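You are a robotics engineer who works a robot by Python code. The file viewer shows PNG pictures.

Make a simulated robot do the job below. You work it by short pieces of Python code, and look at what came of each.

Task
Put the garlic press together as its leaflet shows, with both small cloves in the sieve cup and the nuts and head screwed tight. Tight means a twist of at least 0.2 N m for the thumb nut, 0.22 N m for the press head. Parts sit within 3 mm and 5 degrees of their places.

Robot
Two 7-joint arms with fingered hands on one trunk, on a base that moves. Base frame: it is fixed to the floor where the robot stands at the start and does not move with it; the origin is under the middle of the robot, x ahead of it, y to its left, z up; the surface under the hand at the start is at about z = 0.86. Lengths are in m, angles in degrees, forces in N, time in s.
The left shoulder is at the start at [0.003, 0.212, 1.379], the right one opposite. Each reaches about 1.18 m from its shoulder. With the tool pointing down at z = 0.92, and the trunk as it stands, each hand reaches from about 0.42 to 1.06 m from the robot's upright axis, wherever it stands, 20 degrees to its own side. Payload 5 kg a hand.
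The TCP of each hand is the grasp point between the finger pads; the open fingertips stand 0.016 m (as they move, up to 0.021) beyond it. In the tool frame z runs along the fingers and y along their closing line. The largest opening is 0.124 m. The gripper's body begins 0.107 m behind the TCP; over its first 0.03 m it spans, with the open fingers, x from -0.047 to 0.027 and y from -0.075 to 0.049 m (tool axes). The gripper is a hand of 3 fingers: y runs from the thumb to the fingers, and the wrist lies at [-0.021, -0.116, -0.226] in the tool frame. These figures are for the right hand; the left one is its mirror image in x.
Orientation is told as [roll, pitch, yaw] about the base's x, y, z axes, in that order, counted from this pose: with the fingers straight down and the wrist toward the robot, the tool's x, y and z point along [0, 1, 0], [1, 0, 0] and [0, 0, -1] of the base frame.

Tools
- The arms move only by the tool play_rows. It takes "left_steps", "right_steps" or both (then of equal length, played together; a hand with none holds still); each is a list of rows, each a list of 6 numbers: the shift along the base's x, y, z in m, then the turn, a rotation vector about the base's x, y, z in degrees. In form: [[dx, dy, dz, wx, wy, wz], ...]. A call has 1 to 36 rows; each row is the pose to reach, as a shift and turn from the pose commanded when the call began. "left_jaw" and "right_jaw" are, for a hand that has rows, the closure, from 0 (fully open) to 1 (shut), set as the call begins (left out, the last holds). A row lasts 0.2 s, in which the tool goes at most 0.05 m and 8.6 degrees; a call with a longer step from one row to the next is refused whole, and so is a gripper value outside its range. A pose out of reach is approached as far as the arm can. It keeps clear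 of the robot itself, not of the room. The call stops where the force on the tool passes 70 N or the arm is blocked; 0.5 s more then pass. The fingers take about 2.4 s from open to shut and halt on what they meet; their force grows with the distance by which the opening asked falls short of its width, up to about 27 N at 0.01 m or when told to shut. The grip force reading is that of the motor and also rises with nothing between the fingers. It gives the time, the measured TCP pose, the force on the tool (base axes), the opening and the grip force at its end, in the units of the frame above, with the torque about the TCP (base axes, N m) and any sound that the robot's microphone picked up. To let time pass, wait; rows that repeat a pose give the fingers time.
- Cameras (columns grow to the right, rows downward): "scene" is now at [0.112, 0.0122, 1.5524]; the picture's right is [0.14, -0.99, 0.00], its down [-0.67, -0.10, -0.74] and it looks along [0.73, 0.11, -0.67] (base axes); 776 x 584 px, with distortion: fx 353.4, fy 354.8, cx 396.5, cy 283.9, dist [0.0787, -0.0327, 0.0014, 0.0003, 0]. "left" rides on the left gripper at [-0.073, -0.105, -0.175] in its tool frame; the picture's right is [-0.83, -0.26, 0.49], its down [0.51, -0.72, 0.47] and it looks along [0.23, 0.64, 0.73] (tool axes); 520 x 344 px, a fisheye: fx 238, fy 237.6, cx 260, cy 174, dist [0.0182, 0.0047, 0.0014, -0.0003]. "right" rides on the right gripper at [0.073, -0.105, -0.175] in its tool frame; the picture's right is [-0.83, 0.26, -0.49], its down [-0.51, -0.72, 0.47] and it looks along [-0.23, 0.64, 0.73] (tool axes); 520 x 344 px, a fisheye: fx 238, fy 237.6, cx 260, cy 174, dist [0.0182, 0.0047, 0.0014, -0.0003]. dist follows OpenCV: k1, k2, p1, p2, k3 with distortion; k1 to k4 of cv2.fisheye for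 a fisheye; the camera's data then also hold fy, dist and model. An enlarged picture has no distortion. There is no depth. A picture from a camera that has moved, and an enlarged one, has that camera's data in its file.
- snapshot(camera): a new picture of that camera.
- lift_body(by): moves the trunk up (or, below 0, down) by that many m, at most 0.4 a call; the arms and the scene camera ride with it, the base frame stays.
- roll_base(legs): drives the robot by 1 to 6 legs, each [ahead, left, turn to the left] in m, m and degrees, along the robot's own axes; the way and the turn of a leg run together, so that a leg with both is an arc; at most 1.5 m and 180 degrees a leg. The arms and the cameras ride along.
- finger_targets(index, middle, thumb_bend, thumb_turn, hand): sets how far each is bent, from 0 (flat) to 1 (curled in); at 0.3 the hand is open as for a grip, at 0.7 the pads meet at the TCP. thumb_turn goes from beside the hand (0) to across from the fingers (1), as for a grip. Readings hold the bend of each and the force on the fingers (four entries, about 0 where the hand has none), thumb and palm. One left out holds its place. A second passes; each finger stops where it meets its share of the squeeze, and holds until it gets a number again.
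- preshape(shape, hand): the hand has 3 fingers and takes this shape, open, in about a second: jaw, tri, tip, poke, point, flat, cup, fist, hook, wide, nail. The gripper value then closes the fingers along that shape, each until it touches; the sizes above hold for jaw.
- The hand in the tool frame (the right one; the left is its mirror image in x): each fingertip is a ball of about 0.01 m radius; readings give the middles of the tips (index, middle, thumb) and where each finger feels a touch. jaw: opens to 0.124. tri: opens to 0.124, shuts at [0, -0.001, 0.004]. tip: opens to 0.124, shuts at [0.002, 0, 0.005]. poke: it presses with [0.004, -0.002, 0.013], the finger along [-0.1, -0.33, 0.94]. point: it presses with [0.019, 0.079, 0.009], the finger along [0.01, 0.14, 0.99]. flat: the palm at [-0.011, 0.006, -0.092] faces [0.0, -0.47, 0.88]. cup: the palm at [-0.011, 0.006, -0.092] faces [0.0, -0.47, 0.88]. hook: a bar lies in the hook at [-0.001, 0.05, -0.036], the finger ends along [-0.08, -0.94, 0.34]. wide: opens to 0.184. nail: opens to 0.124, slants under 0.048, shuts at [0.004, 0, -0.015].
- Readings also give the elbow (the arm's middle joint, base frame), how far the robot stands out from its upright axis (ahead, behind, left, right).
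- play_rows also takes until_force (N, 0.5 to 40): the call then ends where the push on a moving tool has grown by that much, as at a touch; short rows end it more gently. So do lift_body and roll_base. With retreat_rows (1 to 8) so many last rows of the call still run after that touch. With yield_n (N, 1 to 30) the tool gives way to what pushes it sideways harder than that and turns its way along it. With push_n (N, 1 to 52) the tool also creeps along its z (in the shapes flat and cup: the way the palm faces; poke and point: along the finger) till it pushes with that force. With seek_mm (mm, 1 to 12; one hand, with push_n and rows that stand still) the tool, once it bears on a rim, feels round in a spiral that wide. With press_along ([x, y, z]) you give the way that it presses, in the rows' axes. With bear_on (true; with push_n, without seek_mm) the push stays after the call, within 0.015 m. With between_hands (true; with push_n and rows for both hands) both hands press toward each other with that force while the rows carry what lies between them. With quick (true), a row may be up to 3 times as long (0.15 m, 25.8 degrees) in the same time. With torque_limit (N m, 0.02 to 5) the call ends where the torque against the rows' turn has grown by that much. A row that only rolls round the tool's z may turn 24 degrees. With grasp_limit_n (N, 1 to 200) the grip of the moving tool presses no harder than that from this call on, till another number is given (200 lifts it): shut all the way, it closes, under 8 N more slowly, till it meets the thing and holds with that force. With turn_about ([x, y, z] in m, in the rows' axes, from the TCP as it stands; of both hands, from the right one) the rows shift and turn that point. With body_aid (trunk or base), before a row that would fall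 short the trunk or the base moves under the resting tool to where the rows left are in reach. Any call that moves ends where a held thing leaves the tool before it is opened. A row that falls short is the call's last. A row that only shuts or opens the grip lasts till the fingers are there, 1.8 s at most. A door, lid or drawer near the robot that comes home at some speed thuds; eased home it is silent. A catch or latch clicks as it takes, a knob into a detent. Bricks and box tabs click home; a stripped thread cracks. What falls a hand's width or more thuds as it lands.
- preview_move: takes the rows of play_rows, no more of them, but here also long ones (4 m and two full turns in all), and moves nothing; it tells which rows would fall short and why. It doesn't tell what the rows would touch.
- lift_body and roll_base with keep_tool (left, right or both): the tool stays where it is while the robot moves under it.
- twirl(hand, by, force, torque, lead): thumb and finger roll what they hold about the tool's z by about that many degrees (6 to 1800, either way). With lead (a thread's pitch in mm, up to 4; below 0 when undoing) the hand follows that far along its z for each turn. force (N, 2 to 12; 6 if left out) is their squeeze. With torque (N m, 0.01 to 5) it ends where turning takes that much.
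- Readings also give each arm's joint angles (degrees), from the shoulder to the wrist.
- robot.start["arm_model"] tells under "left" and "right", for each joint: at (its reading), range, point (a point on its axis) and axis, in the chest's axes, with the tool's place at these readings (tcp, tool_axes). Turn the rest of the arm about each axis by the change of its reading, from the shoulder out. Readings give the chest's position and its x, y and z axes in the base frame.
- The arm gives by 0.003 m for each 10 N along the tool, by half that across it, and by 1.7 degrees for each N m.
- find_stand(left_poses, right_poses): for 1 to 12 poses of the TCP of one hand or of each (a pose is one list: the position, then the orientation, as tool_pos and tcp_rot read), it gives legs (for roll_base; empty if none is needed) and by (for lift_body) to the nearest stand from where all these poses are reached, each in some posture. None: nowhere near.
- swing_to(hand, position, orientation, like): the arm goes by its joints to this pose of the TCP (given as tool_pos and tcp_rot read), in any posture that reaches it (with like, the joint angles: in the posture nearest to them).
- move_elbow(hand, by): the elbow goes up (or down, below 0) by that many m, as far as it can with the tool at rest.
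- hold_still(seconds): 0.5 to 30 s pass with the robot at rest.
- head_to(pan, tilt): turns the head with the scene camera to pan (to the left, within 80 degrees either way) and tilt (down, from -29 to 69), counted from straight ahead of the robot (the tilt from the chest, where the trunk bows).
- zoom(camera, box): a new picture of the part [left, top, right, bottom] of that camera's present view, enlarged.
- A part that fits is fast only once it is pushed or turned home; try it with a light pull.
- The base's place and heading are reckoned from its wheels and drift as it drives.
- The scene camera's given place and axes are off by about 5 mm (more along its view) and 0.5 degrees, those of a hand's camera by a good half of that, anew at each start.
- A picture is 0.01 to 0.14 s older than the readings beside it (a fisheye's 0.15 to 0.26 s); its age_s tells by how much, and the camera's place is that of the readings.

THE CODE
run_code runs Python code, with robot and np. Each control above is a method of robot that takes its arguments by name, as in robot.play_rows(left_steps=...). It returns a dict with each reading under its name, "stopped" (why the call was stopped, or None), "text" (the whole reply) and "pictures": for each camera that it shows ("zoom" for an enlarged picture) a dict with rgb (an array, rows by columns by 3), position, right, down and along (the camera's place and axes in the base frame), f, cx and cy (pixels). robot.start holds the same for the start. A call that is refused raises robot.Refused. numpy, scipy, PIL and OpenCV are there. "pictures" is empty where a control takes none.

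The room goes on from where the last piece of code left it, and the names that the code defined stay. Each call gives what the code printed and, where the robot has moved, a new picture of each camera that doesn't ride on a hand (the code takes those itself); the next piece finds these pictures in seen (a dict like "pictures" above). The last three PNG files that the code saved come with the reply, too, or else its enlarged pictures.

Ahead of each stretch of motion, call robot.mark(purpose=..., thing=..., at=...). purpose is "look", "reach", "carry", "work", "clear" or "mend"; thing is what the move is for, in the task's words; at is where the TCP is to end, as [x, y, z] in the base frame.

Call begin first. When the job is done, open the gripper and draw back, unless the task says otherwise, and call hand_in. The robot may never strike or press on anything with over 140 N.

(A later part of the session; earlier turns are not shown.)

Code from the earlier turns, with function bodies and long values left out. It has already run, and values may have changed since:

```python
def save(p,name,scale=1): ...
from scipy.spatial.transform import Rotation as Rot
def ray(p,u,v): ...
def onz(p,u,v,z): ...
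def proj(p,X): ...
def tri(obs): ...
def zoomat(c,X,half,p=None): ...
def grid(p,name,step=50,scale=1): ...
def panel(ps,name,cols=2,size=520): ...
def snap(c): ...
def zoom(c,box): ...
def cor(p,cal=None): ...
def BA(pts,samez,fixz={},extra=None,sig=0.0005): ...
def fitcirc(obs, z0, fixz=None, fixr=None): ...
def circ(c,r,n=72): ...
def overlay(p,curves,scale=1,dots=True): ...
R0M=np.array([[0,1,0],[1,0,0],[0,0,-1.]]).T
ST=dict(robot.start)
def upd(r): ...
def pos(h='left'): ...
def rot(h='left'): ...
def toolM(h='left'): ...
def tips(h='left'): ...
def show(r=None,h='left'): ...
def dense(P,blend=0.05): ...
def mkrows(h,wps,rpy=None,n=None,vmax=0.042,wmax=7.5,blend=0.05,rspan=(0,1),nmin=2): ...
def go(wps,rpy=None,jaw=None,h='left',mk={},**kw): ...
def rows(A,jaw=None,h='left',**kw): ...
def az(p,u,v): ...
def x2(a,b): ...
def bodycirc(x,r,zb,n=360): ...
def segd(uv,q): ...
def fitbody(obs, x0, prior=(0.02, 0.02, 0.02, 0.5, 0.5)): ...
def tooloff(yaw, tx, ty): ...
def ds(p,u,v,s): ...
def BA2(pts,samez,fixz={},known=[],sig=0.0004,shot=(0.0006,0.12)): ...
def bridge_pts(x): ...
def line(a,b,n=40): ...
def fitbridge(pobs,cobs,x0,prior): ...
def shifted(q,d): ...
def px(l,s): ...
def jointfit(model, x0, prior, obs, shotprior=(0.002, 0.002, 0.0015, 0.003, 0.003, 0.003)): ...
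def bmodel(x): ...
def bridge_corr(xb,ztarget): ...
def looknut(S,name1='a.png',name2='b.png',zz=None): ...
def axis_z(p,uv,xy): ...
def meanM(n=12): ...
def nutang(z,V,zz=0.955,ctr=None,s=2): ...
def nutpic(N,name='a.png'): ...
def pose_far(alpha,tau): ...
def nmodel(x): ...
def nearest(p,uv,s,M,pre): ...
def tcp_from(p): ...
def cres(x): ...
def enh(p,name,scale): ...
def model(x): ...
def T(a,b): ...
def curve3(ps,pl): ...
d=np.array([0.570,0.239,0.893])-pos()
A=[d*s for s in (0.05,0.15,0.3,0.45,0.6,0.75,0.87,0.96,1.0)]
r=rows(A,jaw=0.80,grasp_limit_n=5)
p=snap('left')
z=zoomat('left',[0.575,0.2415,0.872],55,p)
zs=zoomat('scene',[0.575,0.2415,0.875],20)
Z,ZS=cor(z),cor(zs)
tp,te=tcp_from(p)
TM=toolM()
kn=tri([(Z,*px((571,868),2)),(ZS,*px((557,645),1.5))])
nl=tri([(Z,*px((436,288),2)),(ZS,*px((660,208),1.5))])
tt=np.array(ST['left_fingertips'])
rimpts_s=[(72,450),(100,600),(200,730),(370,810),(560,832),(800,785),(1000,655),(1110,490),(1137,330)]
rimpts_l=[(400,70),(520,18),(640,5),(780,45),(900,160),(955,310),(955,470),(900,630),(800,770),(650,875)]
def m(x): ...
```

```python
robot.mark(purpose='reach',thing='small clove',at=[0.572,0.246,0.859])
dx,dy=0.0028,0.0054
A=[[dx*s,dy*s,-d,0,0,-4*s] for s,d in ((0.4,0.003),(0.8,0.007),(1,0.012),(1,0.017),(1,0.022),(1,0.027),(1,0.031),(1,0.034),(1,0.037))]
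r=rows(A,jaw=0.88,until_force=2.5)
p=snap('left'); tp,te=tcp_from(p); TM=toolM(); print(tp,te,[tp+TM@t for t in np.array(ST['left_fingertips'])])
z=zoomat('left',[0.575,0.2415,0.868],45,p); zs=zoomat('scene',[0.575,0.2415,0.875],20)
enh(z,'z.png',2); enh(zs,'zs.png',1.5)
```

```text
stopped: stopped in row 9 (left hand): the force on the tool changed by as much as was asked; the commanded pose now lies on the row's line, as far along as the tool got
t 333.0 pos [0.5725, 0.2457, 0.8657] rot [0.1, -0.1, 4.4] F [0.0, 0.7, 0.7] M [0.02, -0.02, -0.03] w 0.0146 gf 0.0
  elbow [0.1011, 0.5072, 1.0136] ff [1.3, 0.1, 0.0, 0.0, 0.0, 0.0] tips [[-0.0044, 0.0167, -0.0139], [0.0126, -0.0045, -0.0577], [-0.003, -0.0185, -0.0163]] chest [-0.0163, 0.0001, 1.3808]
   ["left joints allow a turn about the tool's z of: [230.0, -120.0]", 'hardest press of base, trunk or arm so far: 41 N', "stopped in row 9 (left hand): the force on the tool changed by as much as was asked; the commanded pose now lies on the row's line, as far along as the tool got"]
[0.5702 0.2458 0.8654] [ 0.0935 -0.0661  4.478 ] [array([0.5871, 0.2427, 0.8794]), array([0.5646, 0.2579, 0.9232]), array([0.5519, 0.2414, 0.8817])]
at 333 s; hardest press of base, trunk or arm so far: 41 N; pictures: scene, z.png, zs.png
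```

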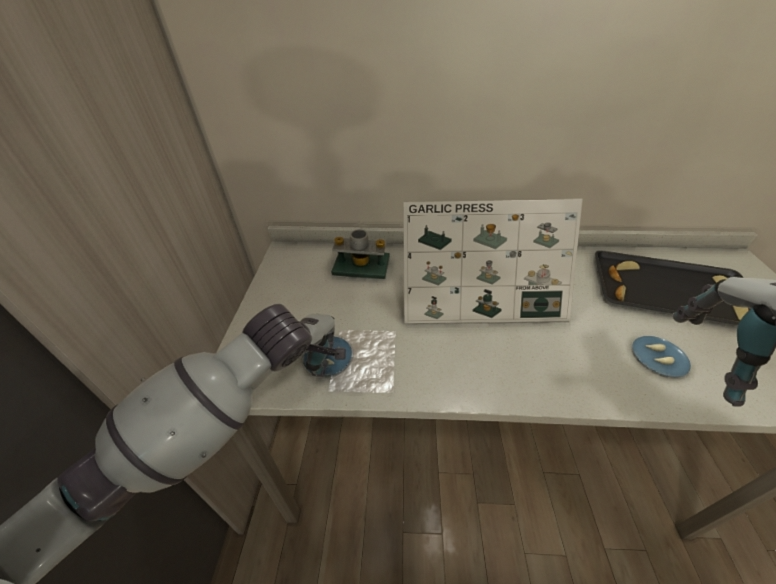

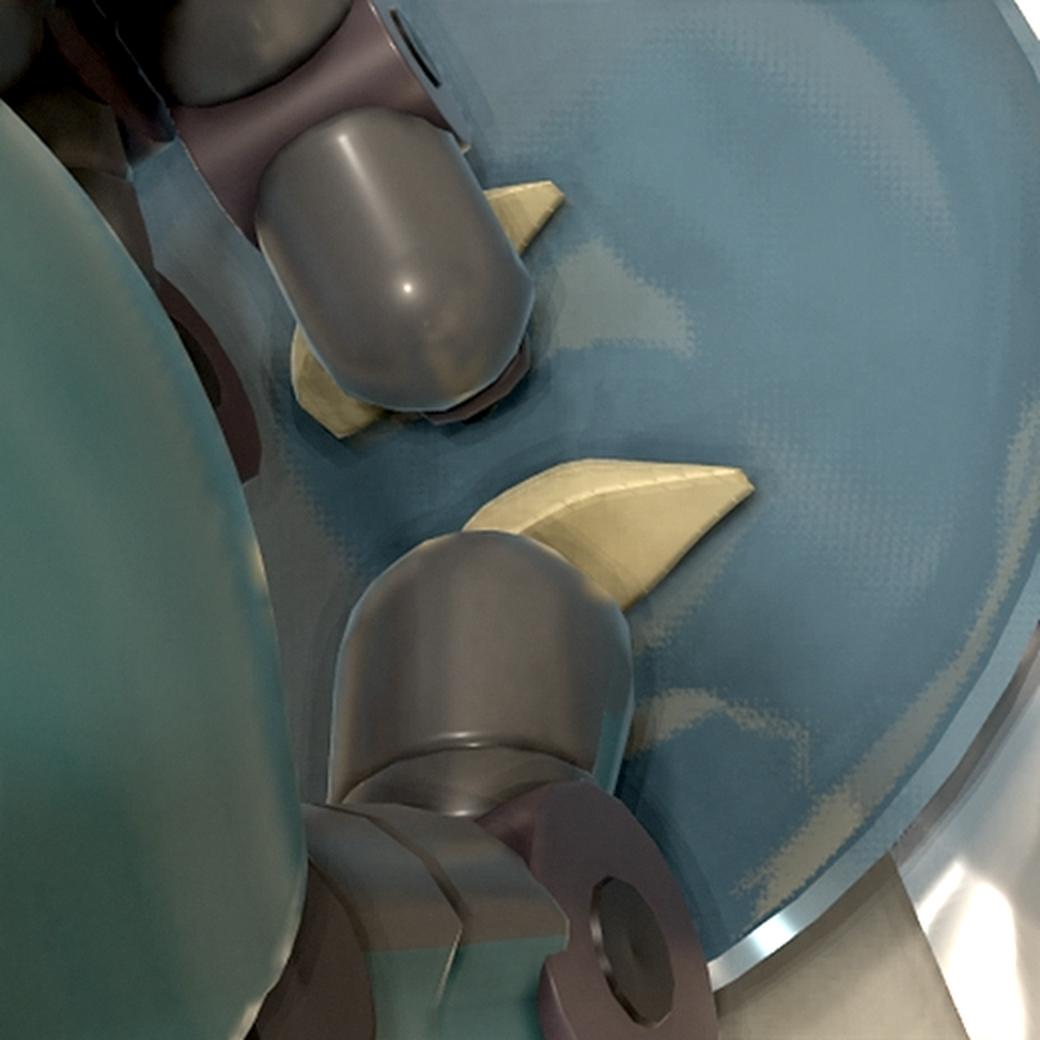

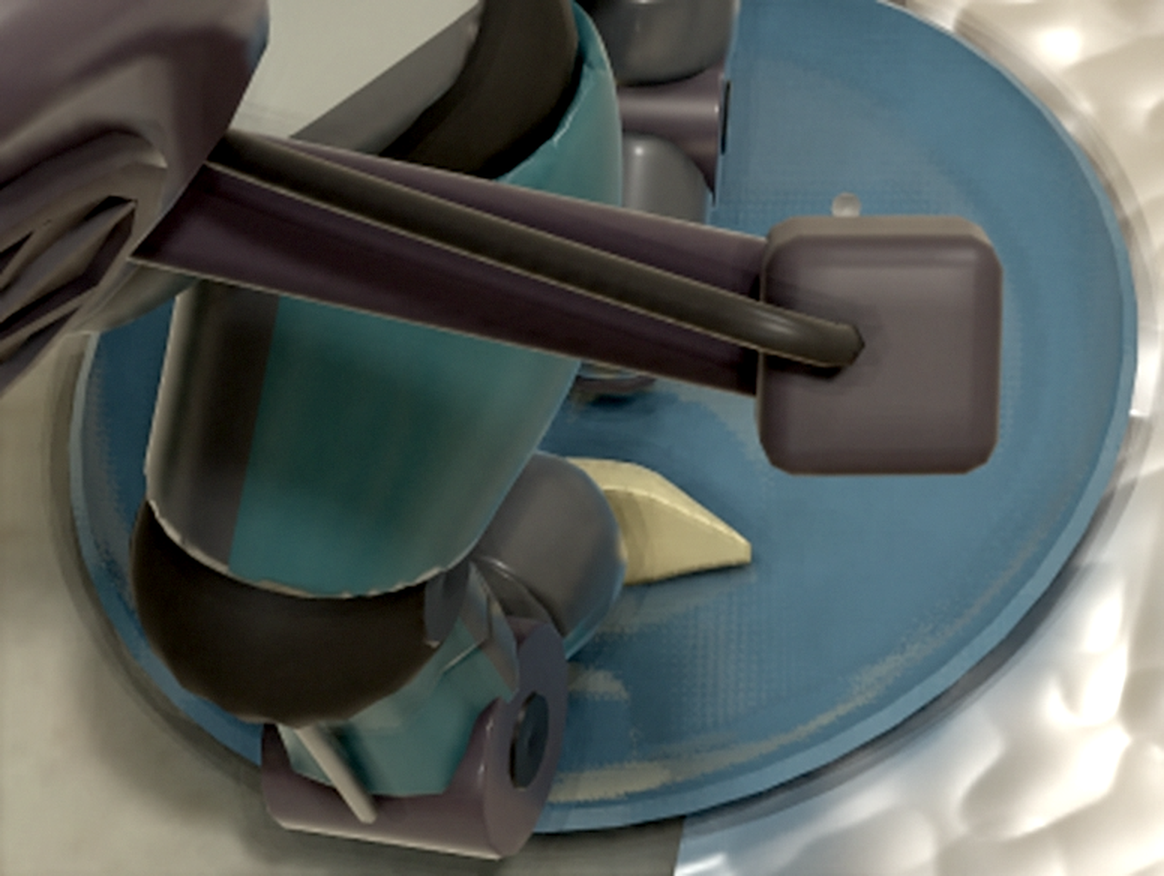

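```python
Z=cor(z)
for nm,a,zz in [('B tip',(748,480),0.8645),('A tip',(558,192),0.8645),('A bl',(340,437),0.8636),('B low',(625,608),0.8618),('B low2',(690,548),0.862),('B ridge',(560,512),0.8725),('B ridge2',(520,535),0.8728),('B back',(500,492),0.869),('B back2',(570,462),0.869)]:
    print(nm,onz(Z,*px(a,2),zz))
for zz in (0.866,0.869,0.872): print('nail',zz,onz(Z,*px((490,402),2),zz))
print(ST['left_finger touches'] if 'left_finger touches' in ST else [k for k in ST if k.startswith('left')])
print(r['text'])
```

```text
B tip [0.5686 0.2241 0.8645]
A tip [0.6028 0.2338 0.8645]
A bl [0.5903 0.2604 0.8636]
B low [0.5642 0.2382 0.8618]
B low2 [0.5666 0.2314 0.862 ]
B ridge [0.5686 0.2372 0.8725]
B ridge2 [0.5681 0.2409 0.8728]
B back [0.5748 0.2436 0.869 ]
B back2 [0.5745 0.2369 0.869 ]
nail 0.866 [0.5851 0.2441 0.866 ]
nail 0.869 [0.5831 0.2427 0.869 ]
nail 0.872 [0.5811 0.2413 0.872 ]
['left_tool_pos', 'left_tcp_rot', 'left_contact_force', 'left_moment', 'left_grip_width', 'left_grasp_force', 'left_shape', 'left_bend', 'left_finger forces', 'left_fingertips', 'left_joint angles', 'left_elbow', "left joints allow a turn about the tool's z of", 'left_mean force', 'left_touch']
time: 333.0
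left_tool_pos: [0.5725, 0.2457, 0.8657]
left_tcp_rot: [0.1, -0.1, 4.4]
left_contact_force: [0.0, 0.7, 0.7]
left_moment: [0.02, -0.02, -0.03]
left_grip_width: 0.0146
left_grasp_force: 0.0
left_shape: nail
left_bend: [0.73, 0.93, 0.5, 1.0]
left_finger forces: [1.3, 0.1, 0.0, 0.0, 0.0, 0.0]
left_fingertips: [[-0.0044, 0.0167, -0.0139], [0.0126, -0.0045, -0.0577], [-0.003, -0.0185, -0.0163]]
left_touch: [[-0.0023, 0.0286, -0.0085], -, -]
left_joint angles: [16.4, 39.8, -26.0, 117.8, 16.5, -76.1, 42.2]
left_elbow: [0.1011, 0.5072, 1.0136]
right_tool_pos: [0.5204, -0.4003, 1.1019]
right_tcp_rot: [0.1, -0.9, -0.2]
right_contact_force: [-0.6, 0.7, 0.5]
right_moment: [0.01, -0.01, 0.03]
right_grip_width: 0.1237
right_grasp_force: 0.0
right_shape: jaw
right_bend: [0.3, 0.3, 0.3, 0.97]
right_finger forces: [0.0, 0.0, 0.0, 0.0, 0.1, 0.0]
right_fingertips: [[0.009, 0.071, 0.0039], [-0.0162, 0.0723, 0.0057], [0.0002, -0.0717, 0.0022]]
right_joint angles: [36.6, 87.8, -36.4, 130.3, 55.8, -59.3, 50.6]
right_elbow: [0.0472, -0.6886, 1.3559]
left joints allow a turn about the tool's z of: [230.0, -120.0]
trunk travel left (down, up): [-0.563, 0.0]
robot x, y, heading: [-0.0001, 0.0001, -0.0]
stands out: [0.644, 0.26, 0.601, 0.772]
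chest position: [-0.0163, 0.0001, 1.3808]
chest axes: [[0.9929, 0.0, -0.1187], [0.0, 1.0, 0.0], [0.1187, 0.0, 0.9929]]
head pan, tilt: [8.2, 42.4]
hardest press of base, trunk or arm so far: 41 N
stopped in row 9 (left hand): the force on the tool changed by as much as was asked; the commanded pose now lies on the row's line, as far along as the tool got
at 333 s; hardest press of base, trunk or arm so far: 41 N; pictures: none, as the robot has not moved
```

```python
A=[[dx,0,dz] for dx,dz in ((-0.002,-0.0005),(-0.004,-0.002),(-0.0065,-0.0035),(-0.0085,-0.005),(-0.009,-0.0065),(-0.009,-0.008))]
r=rows(A,jaw=0.915,until_force=3); print(ST['left_touch'])
p=snap('left'); tp,te=tcp_from(p); TM=toolM(); print(tp,te,[tp+TM@t for t in np.array(ST['left_fingertips'])])
z=zoomat('left',[0.57,0.2415,0.868],45,p); zs=zoomat('scene',[0.575,0.2415,0.875],20)
enh(z,'z.png',2); enh(zs,'zs.png',1.5)
```

```text
stopped: stopped in row 5 (left hand): the force on the tool changed by as much as was asked; the commanded pose now lies on the row's line, as far along as the tool got
t 334.5 pos [0.5659, 0.2463, 0.8653] rot [0.1, -0.2, 4.4] F [-0.7, -0.2, 0.8] M [0.01, -0.03, -0.03] w 0.0104 gf 0.2
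  elbow [0.093, 0.5085, 1.012] ff [1.7, 0.1, 0.0, 0.0, 0.0, 0.0] tips [[-0.0051, 0.0159, -0.0137], [0.0126, -0.0045, -0.0577], [-0.0032, -0.0158, -0.0169]] chest [-0.0161, 0.0001, 1.3808]
   ["left joints allow a turn about the tool's z of: [230.0, -120.0]", 'hardest press of base, trunk or arm so far: 41 N', "stopped in row 5 (left hand): the force on the tool changed by as much as was asked; the commanded pose now lies on the row's line, as far along as the tool got"]
[[0.0002, 0.0355, -0.0146], None, None]
[0.564  0.2454 0.8662] [ 0.1235 -0.0711  4.358 ] [array([0.5802, 0.2415, 0.8799]), array([0.5583, 0.2575, 0.9239]), array([0.5484, 0.241 , 0.883 ])]
at 335 s; hardest press of base, trunk or arm so far: 41 N; pictures: scene, z.png, zs.png
```

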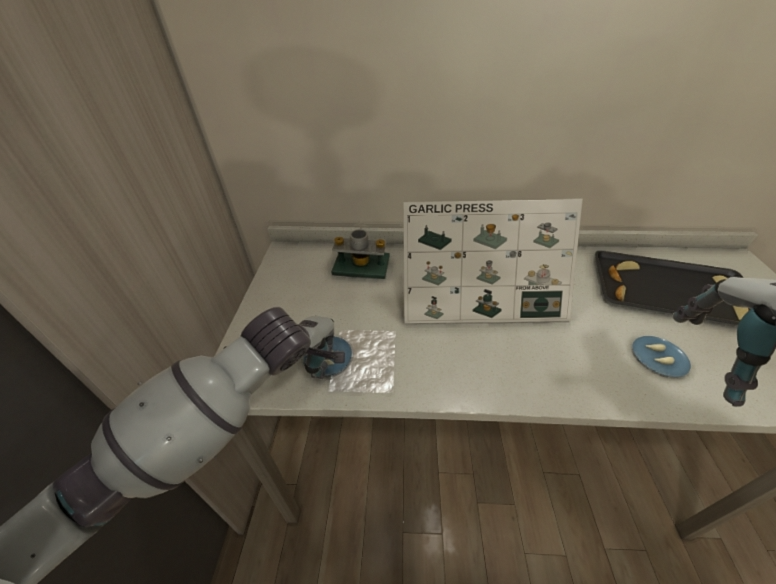

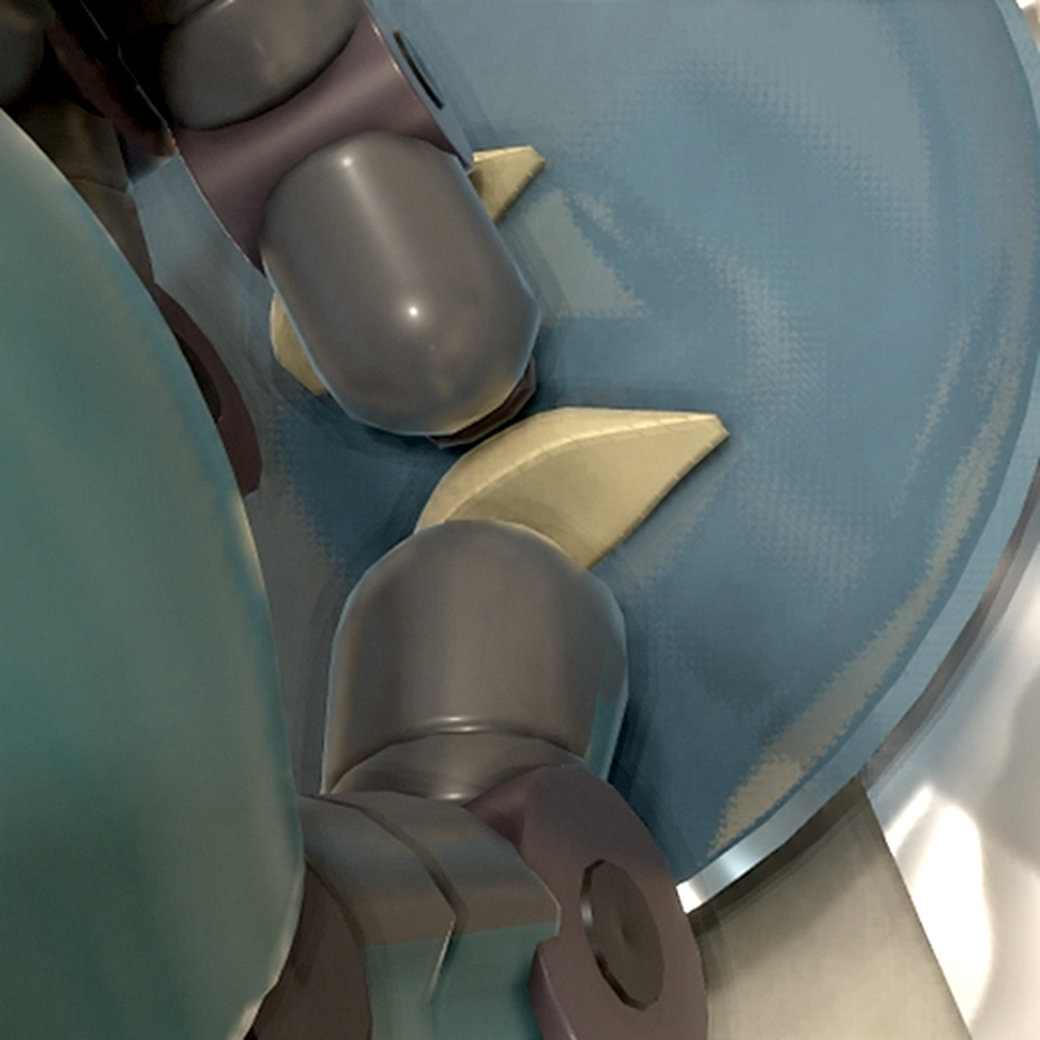

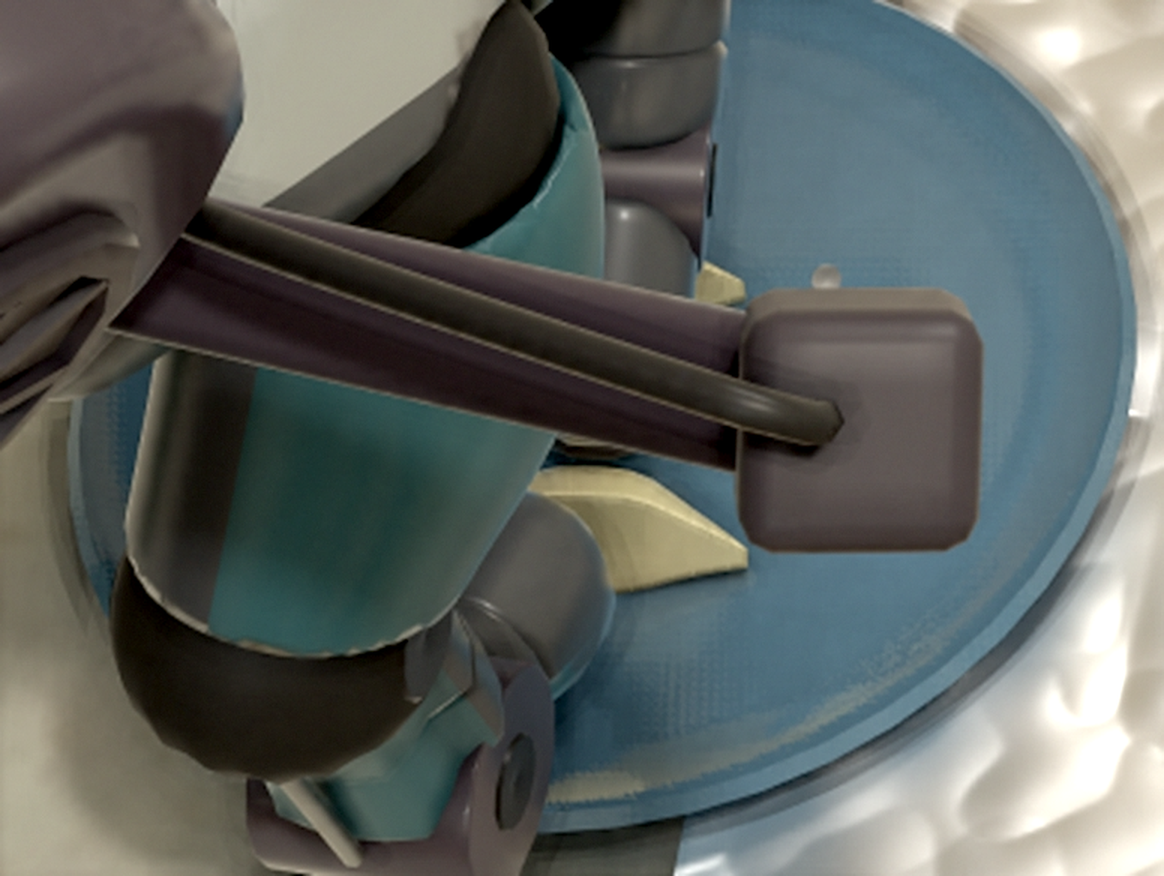

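```python
Z=cor(z); ZS=cor(zs)
def onx(P,uv,tx):
    o,d=ray(P,*uv); ot=TM.T@(o-tp); dt=TM.T@d; return ot+dt*(tx-ot[0])/dt[0]
for tx in (-0.014,-0.016,-0.018): print('index joint',onx(Z,px((418,68),2),tx),'thumb joint',onx(Z,px((625,935),2),tx))
print(tri([(Z,*px((625,935),2)),(ZS,*px((513,780),1.5))]))
for nm,a,zz in [('B tip',(722,425),0.8645),('A tip',(540,156),0.8645),('A bl',(320,394),0.8636),('B low',(590,566),0.8618)]:
    print(nm,onz(Z,*px(a,2),zz))
pr=snap('right'); save(pr,'r.png',2)
print(proj(pr,np.array([0.57,0.24,0.87])))
zz_=zoomat('left',[0.60,0.2415,0.89],75); enh(zz_,'z.png',2)
```

```text
index joint [-0.014   0.0351 -0.0202] thumb joint [-0.014  -0.045  -0.0321]
index joint [-0.016   0.0304 -0.0253] thumb joint [-0.016  -0.047  -0.0369]
index joint [-0.018   0.0258 -0.0305] thumb joint [-0.018  -0.049  -0.0417]
(array([0.5227, 0.2309, 0.8909]), [0.0003, 0.0003])
B tip [0.5692 0.2245 0.8645]
A tip [0.6027 0.2342 0.8645]
A bl [0.5909 0.2613 0.8636]
B low [0.5642 0.2401 0.8618]
[[-19.8949  83.4506]]
at 335 s; hardest press of base, trunk or arm so far: 41 N; pictures: r.png, z.png
```

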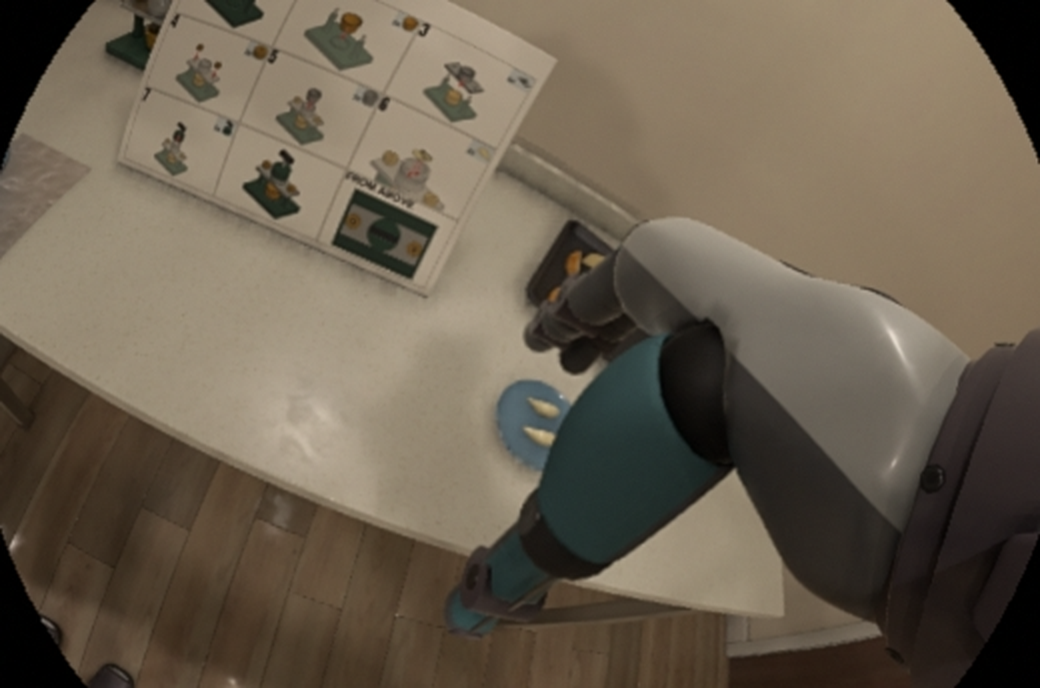

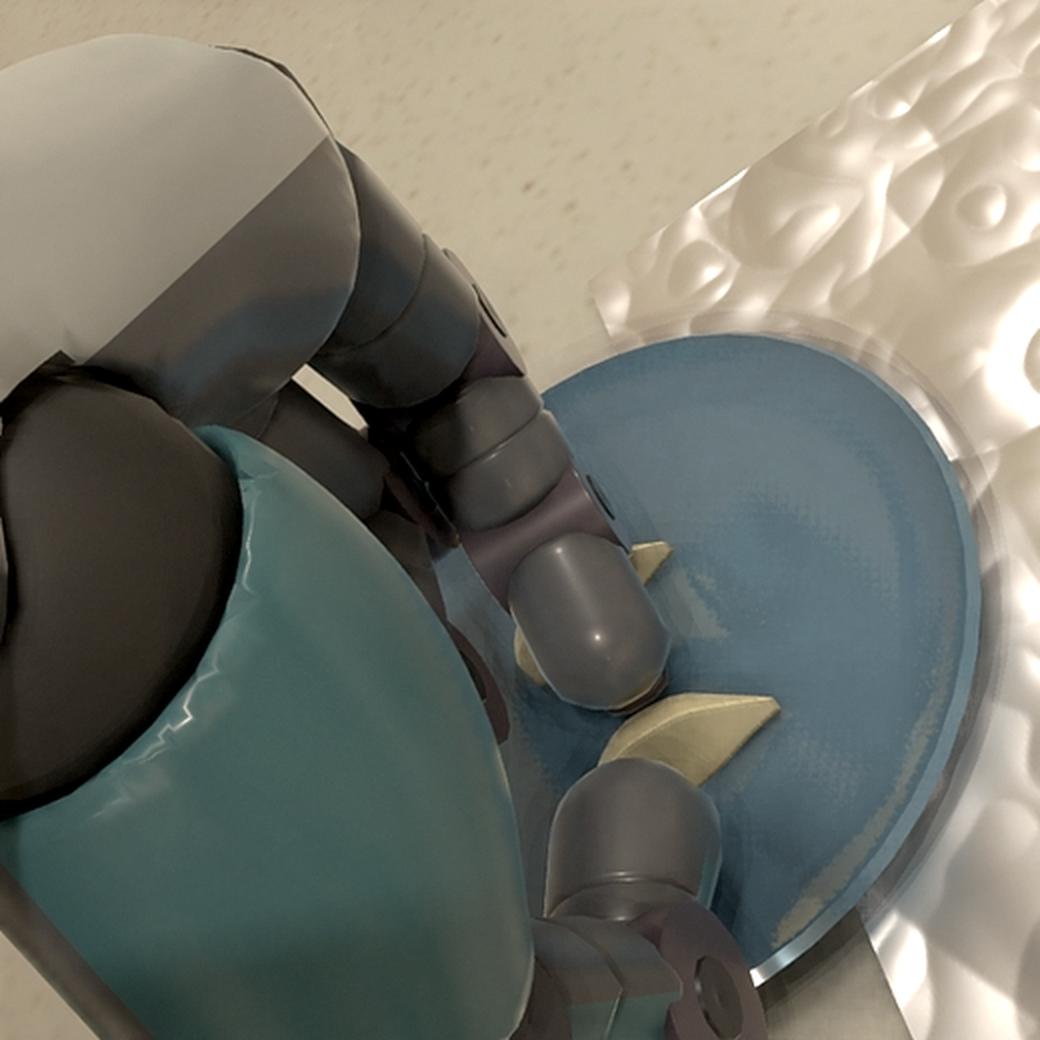

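```python
robot.mark(purpose='reach',thing='small clove',at=[0.573,0.245,0.857])
Rt=Rot.from_euler('xyz',[0,-5,-26],degrees=True); Rn=Rot.from_euler('xyz',te,degrees=True)
rv=(Rt*Rn.inv()).as_rotvec(degrees=True)
off=np.array([-0.004,-0.001,-0.006])
def TMof(R): return R.as_matrix()@R0M
c0=tp+TMof(Rn)@off; c1=np.array([0.570,0.2423,c0[2]+0.003]); print(c0,c1,rv)
A=[]
for s,dz in ((0.05,0.002),(0.25,0.001),(0.5,0),(0.72,0),(0.9,-0.001),(1,-0.003),(1,-0.007),(1,-0.010),(1,-0.013),(1,-0.016)):
    R=Rot.from_rotvec(rv*s,degrees=True)*Rn; c=c0+(c1-c0)*min(1,s*1.5)+[0,0,dz]
    A.append(list(c-TMof(R)@off-tp)+list(rv*s))
print(np.round(A,4))
r=rows(A,jaw=0.845,until_force=2.5); print(ST['left_touch'])
p=snap('left'); tp,te=tcp_from(p); TM=toolM(); print(tp,te,[tp+TM@t for t in np.array(ST['left_fingertips'])])
z=zoomat('left',[0.57,0.2415,0.868],45,p); zs=zoomat('scene',[0.575,0.2415,0.875],20)
enh(z,'z.png',2); enh(zs,'zs.png',1.5)
```

```text
[0.5633 0.2413 0.8722] [0.57   0.2423 0.8752] [ -1.0589  -4.8749 -30.3446]
[[  0.0006   0.       0.0022  -0.0529  -0.2437  -1.5172]
 [  0.0032   0.0002   0.0021  -0.2647  -1.2187  -7.5861]
 [  0.0063   0.0003   0.0023  -0.5295  -2.4375 -15.1723]
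 [  0.0086   0.0003   0.003   -0.7624  -3.51   -21.8481]
 [  0.009   -0.       0.0021  -0.9531  -4.3874 -27.3101]
 [  0.0092  -0.0002   0.0001  -1.0589  -4.8749 -30.3446]
 [  0.0092  -0.0002  -0.0039  -1.0589  -4.8749 -30.3446]
 [  0.0092  -0.0002  -0.0069  -1.0589  -4.8749 -30.3446]
 [  0.0092  -0.0002  -0.0099  -1.0589  -4.8749 -30.3446]
 [  0.0092  -0.0002  -0.0129  -1.0589  -4.8749 -30.3446]]
stopped: stopped in row 5 (left hand): the arm was blocked (forearm on something outside); the commanded pose is now the measured one
t 336.1 pos [0.5732, 0.2445, 0.8682] rot [0.1, -2.5, -11.4] F [-0.2, 0.1, -0.6] M [-0.02, -0.02, -0.01] w 0.0187 gf 0.0
  elbow [0.0909, 0.5406, 1.0401] ff [0.0, 0.0, 0.0, 0.0, 0.1, 0.1] tips [[-0.0047, 0.0195, -0.0135], [0.0126, -0.0045, -0.0577], [-0.003, -0.02, -0.0174]] chest [-0.0164, -0.0002, 1.3808]
   ["left joints allow a turn about the tool's z of: [220.0, -130.0]", 'the left forearm leant on something, up to 30 N', 'hardest press of base, trunk or arm so far: 41 N', 'stops so far: 1', 'stopped in row 5 (left hand): the arm was blocked (forearm on something outside); the commanded pose is now the measured one']
[[0.0002, 0.0355, -0.0146], None, None]
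[0.5712 0.2453 0.8677] [  0.1848  -2.5208 -11.4276] [array([0.5887, 0.2369, 0.8821]), array([0.5668, 0.2589, 0.9252]), array([0.5502, 0.2464, 0.8842])]
at 336 s; hardest press of base, trunk or arm so far: 41 N; pictures: scene, z.png, zs.png
```

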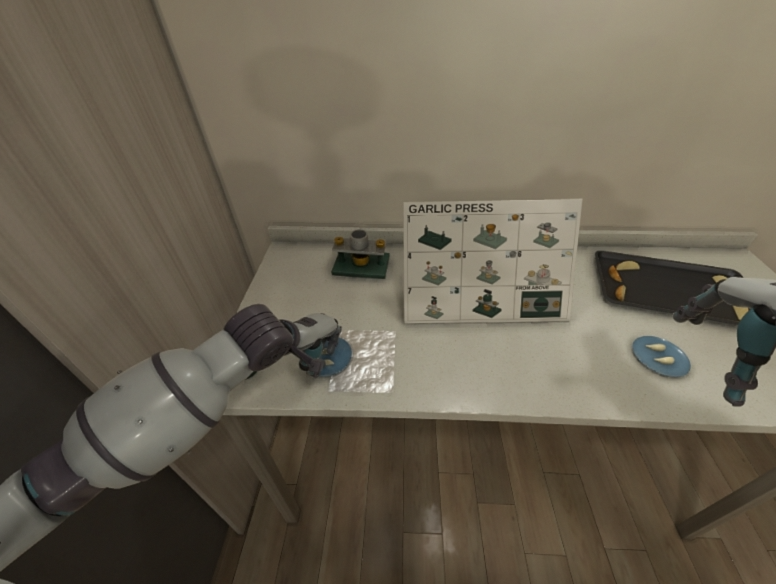

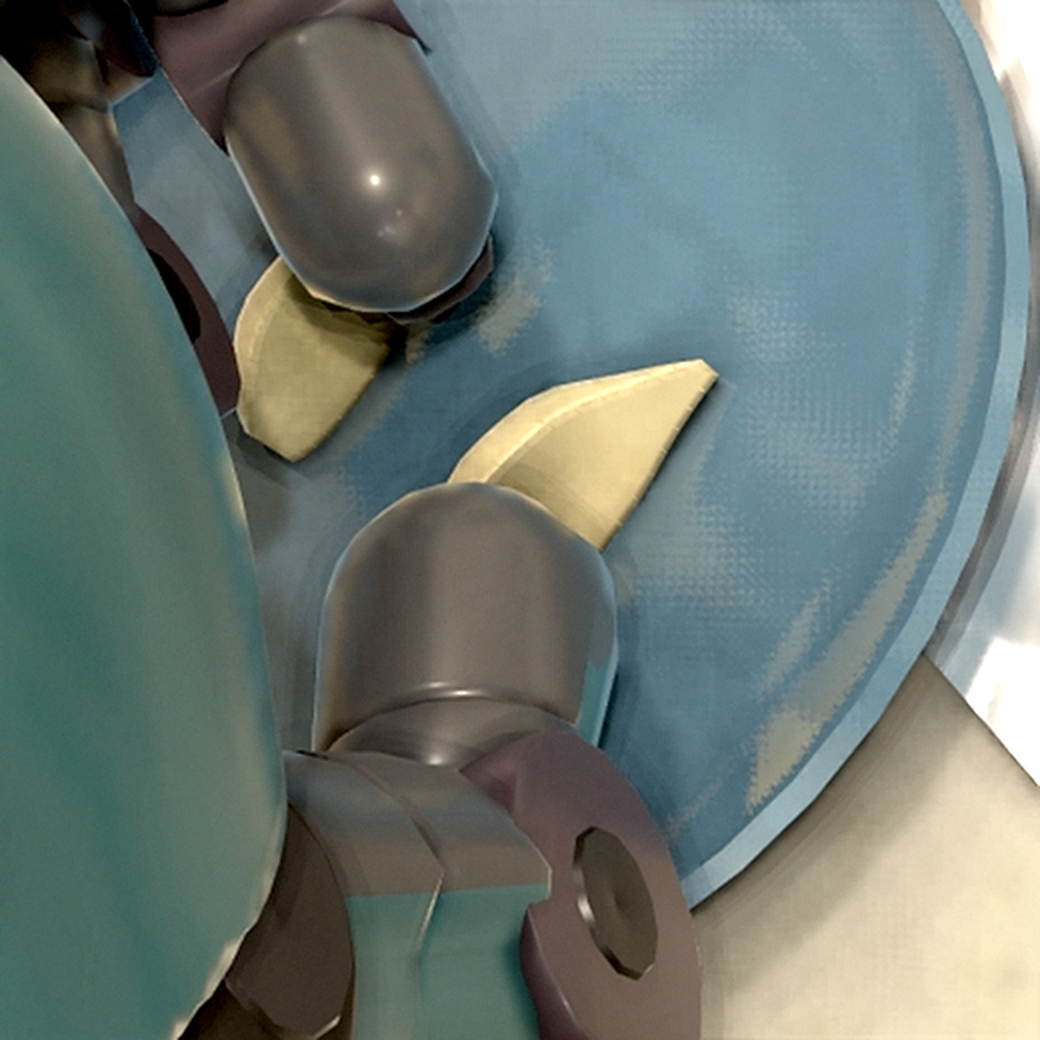

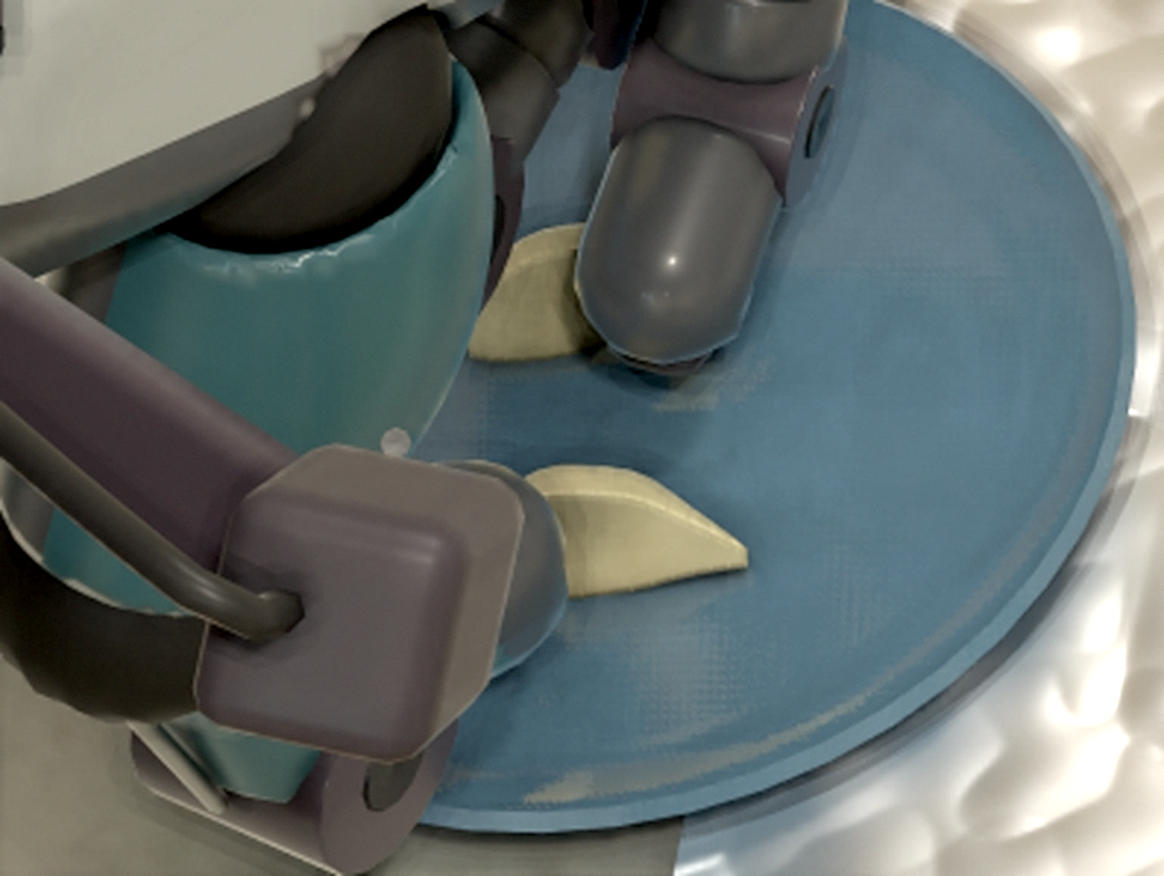

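```python
ps=snap('scene'); P=cor(ps)
for uv in [(275,440),(243,535),(232,530),(210,555),(190,583)]: print(uv,onz(P,*uv,0))
print(ST['stands out'],ST['left_joint angles'])
robot.mark(purpose='look',thing='what the left forearm touched',at=list(pos()))
r=upd(robot.head_to(pan=60,tilt=50)); print(ST['head pan, tilt'])
pl=snap('scene'); im=(np.clip(pl['rgb']/255.,0,1)**0.6*255); save({'rgb':im},'l.png',1.5)
```

```text
(275, 440) [0.7299 0.6347 0.    ]
(243, 535) [ 0.3974  0.6112 -0.    ]
(232, 530) [0.4063 0.6575 0.    ]
(210, 555) [0.3294 0.6971 0.    ]
(190, 583) [0.2518 0.7228 0.    ]
[0.643, 0.26, 0.638, 0.772] [16.3, 45.4, -27.1, 117.1, 26.6, -64.2, 29.5]
[60.0, 50.1]
at 338 s; hardest press of base, trunk or arm so far: 41 N; pictures: scene, l.png
```

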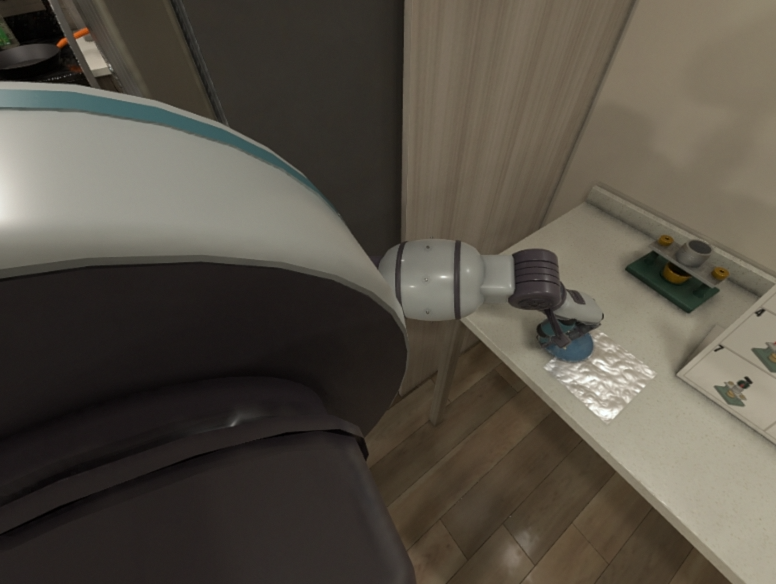

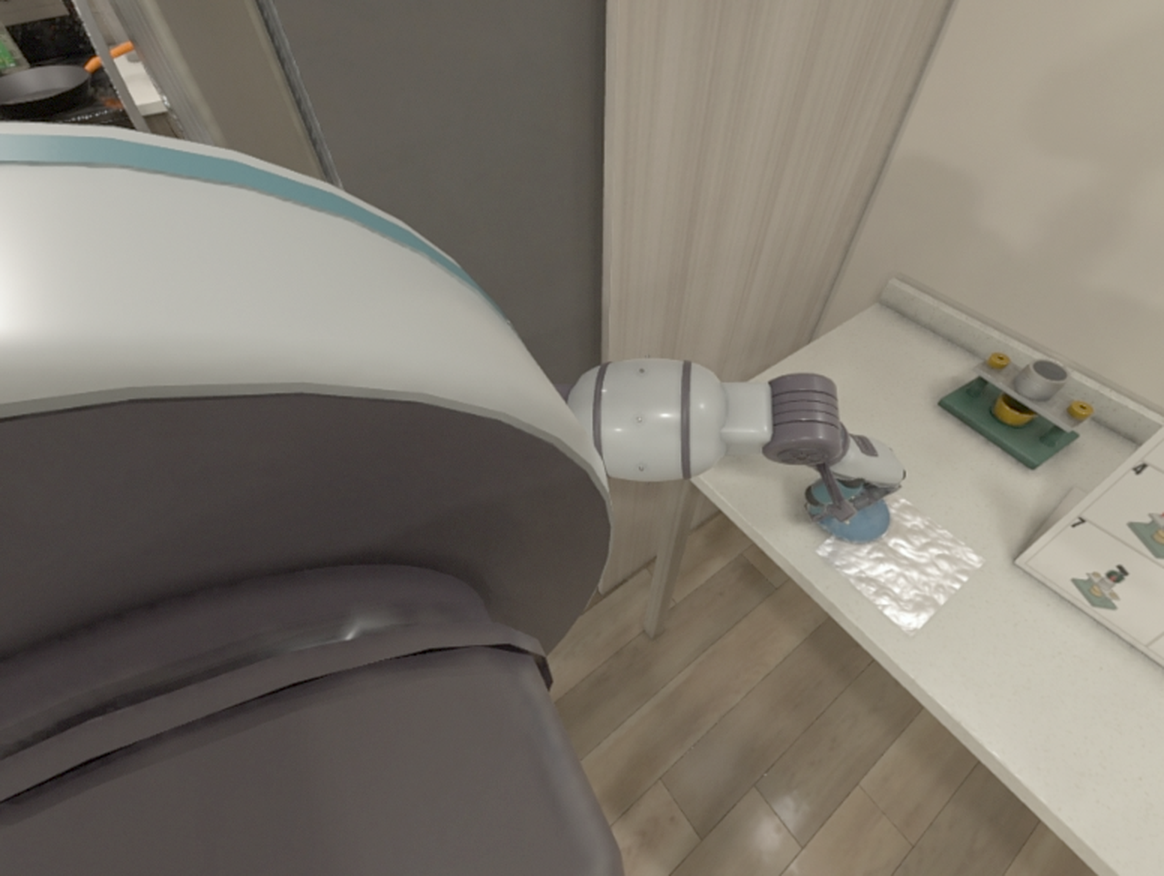

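```python
robot.mark(purpose='mend',thing='left elbow, away from the cabinet side',at=list(pos()))
r=upd(robot.move_elbow(hand='left',by=-0.09)); show(r); print(ST['stands out'],ST['left_joint angles'])
r=upd(robot.head_to(pan=8.2,tilt=42.4))
p=snap('left'); tp,te=tcp_from(p); TM=toolM(); print(tp,te,[tp+TM@t for t in np.array(ST['left_fingertips'])])
z=zoomat('left',[0.57,0.2415,0.868],45,p); enh(z,'z.png',2)
print(robot.preview_move(left_steps=[[0,0,0,0,-2.5,-15]])['text'])
```

```text
stopped: None
t 339.3 pos [0.5734, 0.2448, 0.8682] rot [0.0, -2.5, -11.4] F [-0.9, 0.2, 0.2] M [0.01, 0.02, 0.01] w 0.0187 gf 0.0
  elbow [0.0536, 0.4186, 0.9486] ff [0.1, 0.0, 0.0, 0.0, 0.1, 0.0] tips [[-0.0047, 0.0195, -0.0135], [0.0126, -0.0045, -0.0577], [-0.003, -0.02, -0.0174]] chest [-0.0163, 0.0005, 1.3808]
   ['hardest press of base, trunk or arm so far: 41 N', 'stops so far: 1']
[0.643, 0.26, 0.507, 0.771] [8.8, 26.6, -8.7, 117.0, 22.8, -73.2, 8.7]
[0.5714 0.2454 0.8678] [  0.1414  -2.5291 -11.4245] [array([0.5889, 0.237 , 0.8821]), array([0.567 , 0.2591, 0.9252]), array([0.5504, 0.2465, 0.8843])]
every row is in reach
left fingertips at the last pose, as now bent (base frame): [[0.588, 0.232, 0.883], [0.571, 0.26, 0.924], [0.553, 0.251, 0.883]]
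at 341 s; hardest press of base, trunk or arm so far: 41 N; pictures: scene, z.png
```

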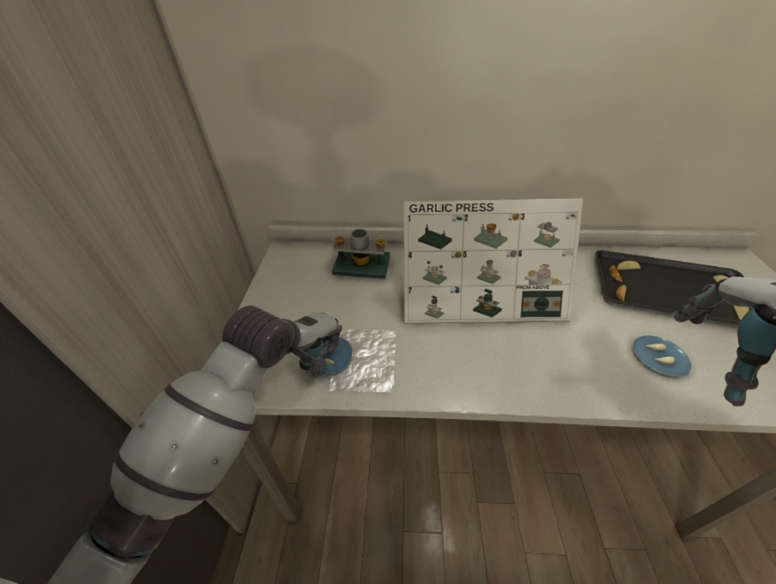

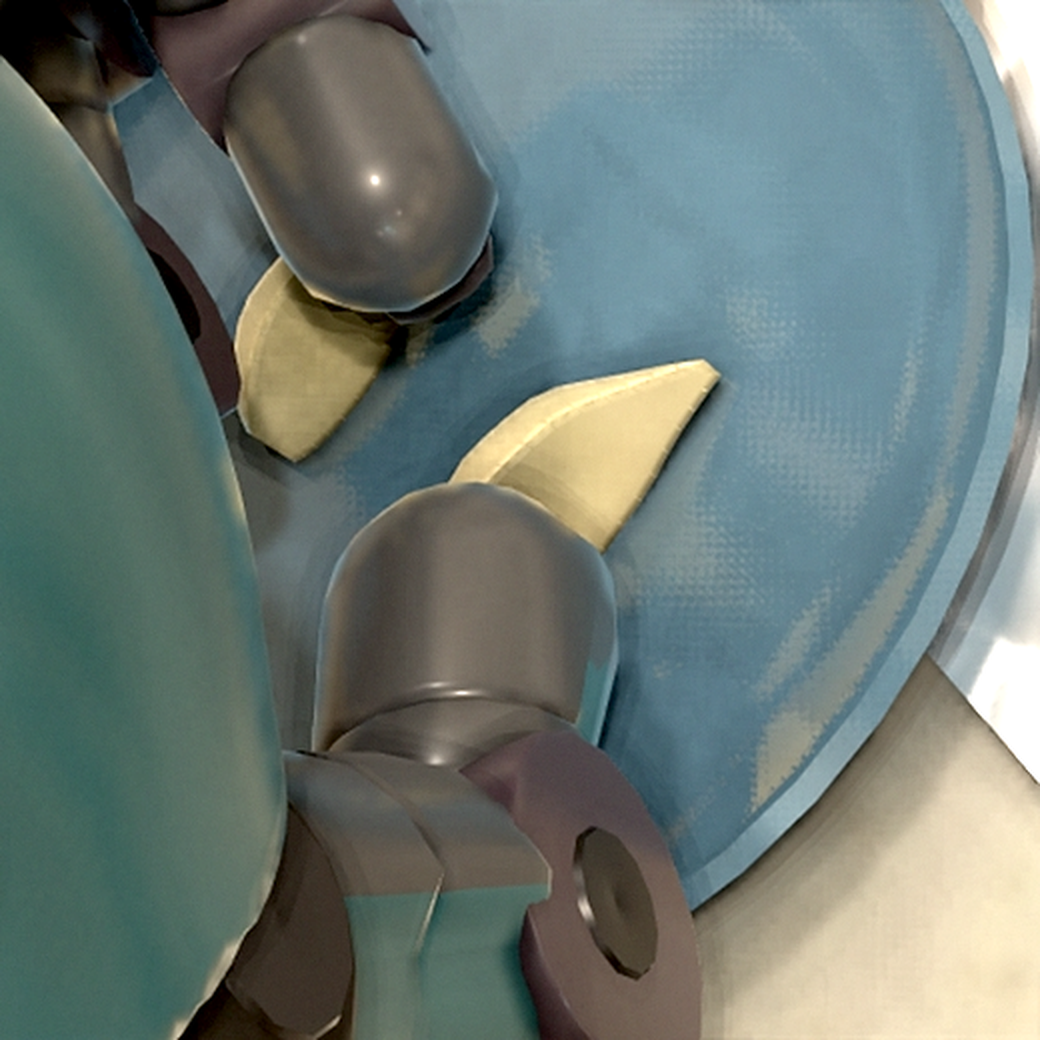

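```python
Z=cor(z)
for nm,a,zz in [('B tip',(713,370),0.8645),('A bl',(296,460),0.8636),('B low',(606,550),0.8618),('A low',(385,360),0.8618),('B back',(480,440),0.869)]:
    print(nm,onz(Z,*px(a,2),zz))
robot.mark(purpose='reach',thing='small clove',at=[0.573,0.245,0.857])
Rt=Rot.from_euler('xyz',[0,-5,-25],degrees=True); Rn=Rot.from_euler('xyz',te,degrees=True)
rv=(Rt*Rn.inv()).as_rotvec(degrees=True)
off=np.array([-0.004,-0.0003,-0.006])
c0=tp+TMof(Rn)@off; c1=np.array([0.5695,0.2422,c0[2]]); print(c0,c1,rv)
A=[]
for s,dz in ((0.3,0),(0.7,-0.0005),(1,-0.002),(1,-0.005),(1,-0.008),(1,-0.011),(1,-0.0135),(1,-0.016)):
    R=Rot.from_rotvec(rv*s,degrees=True)*Rn; c=c0+(c1-c0)*min(1,s*1.5)+[0,0,dz]
    A.append(list(c-TMof(R)@off-tp)+list(rv*s))
r=rows(A,until_force=2.5); print(ST['left_touch'],ST['stands out'])
p=snap('left'); tp,te=tcp_from(p); TM=toolM(); print(tp,te,[tp+TM@t for t in np.array(ST['left_fingertips'])])
z=zoomat('left',[0.57,0.2415,0.868],45,p); zs=zoomat('scene',[0.575,0.2415,0.875],20)
enh(z,'z.png',2); enh(zs,'zs.png',1.5)
```

```text
B tip [0.5691 0.2241 0.8645]
A bl [0.5909 0.2607 0.8636]
B low [0.5639 0.2403 0.8618]
A low [0.5948 0.2495 0.8618]
B back [0.5753 0.2432 0.869 ]
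[0.57   0.2415 0.8738] [0.5695 0.2422 0.8738] [ -0.9084  -2.3084 -13.5826]
stopped: stopped in row 6 (left hand): the force on the tool changed by as much as was asked; the commanded pose now lies on the row's line, as far along as the tool got
t 342.6 pos [0.5739, 0.2448, 0.8635] rot [-0.1, -5.0, -24.9] F [0.4, -0.1, 0.8] M [0.0, 0.0, -0.01] w 0.0187 gf 0.0
  elbow [0.0543, 0.4593, 0.9706] ff [0.0, 0.0, 0.0, 0.0, 0.4, 0.0] tips [[-0.0047, 0.0195, -0.0135], [0.0126, -0.0045, -0.0577], [-0.003, -0.02, -0.0174]] chest [-0.0163, 0.0001, 1.3808]
   ["left joints allow a turn about the tool's z of: [200.0, -150.0]", 'hardest press of base, trunk or arm so far: 41 N', 'stops so far: 1', "stopped in row 6 (left hand): the force on the tool changed by as much as was asked; the commanded pose now lies on the row's line, as far along as the tool got"]
[None, None, [-0.0012, -0.0379, -0.0116]] [0.639, 0.26, 0.549, 0.772]
[0.5723 0.2452 0.8625] [ -0.0827  -5.0517 -24.9043] [array([0.5869, 0.2333, 0.8777]), array([0.569 , 0.2607, 0.9196]), array([0.5516, 0.2515, 0.8781])]
at 343 s; hardest press of base, trunk or arm so far: 41 N; pictures: scene, z.png, zs.png
```

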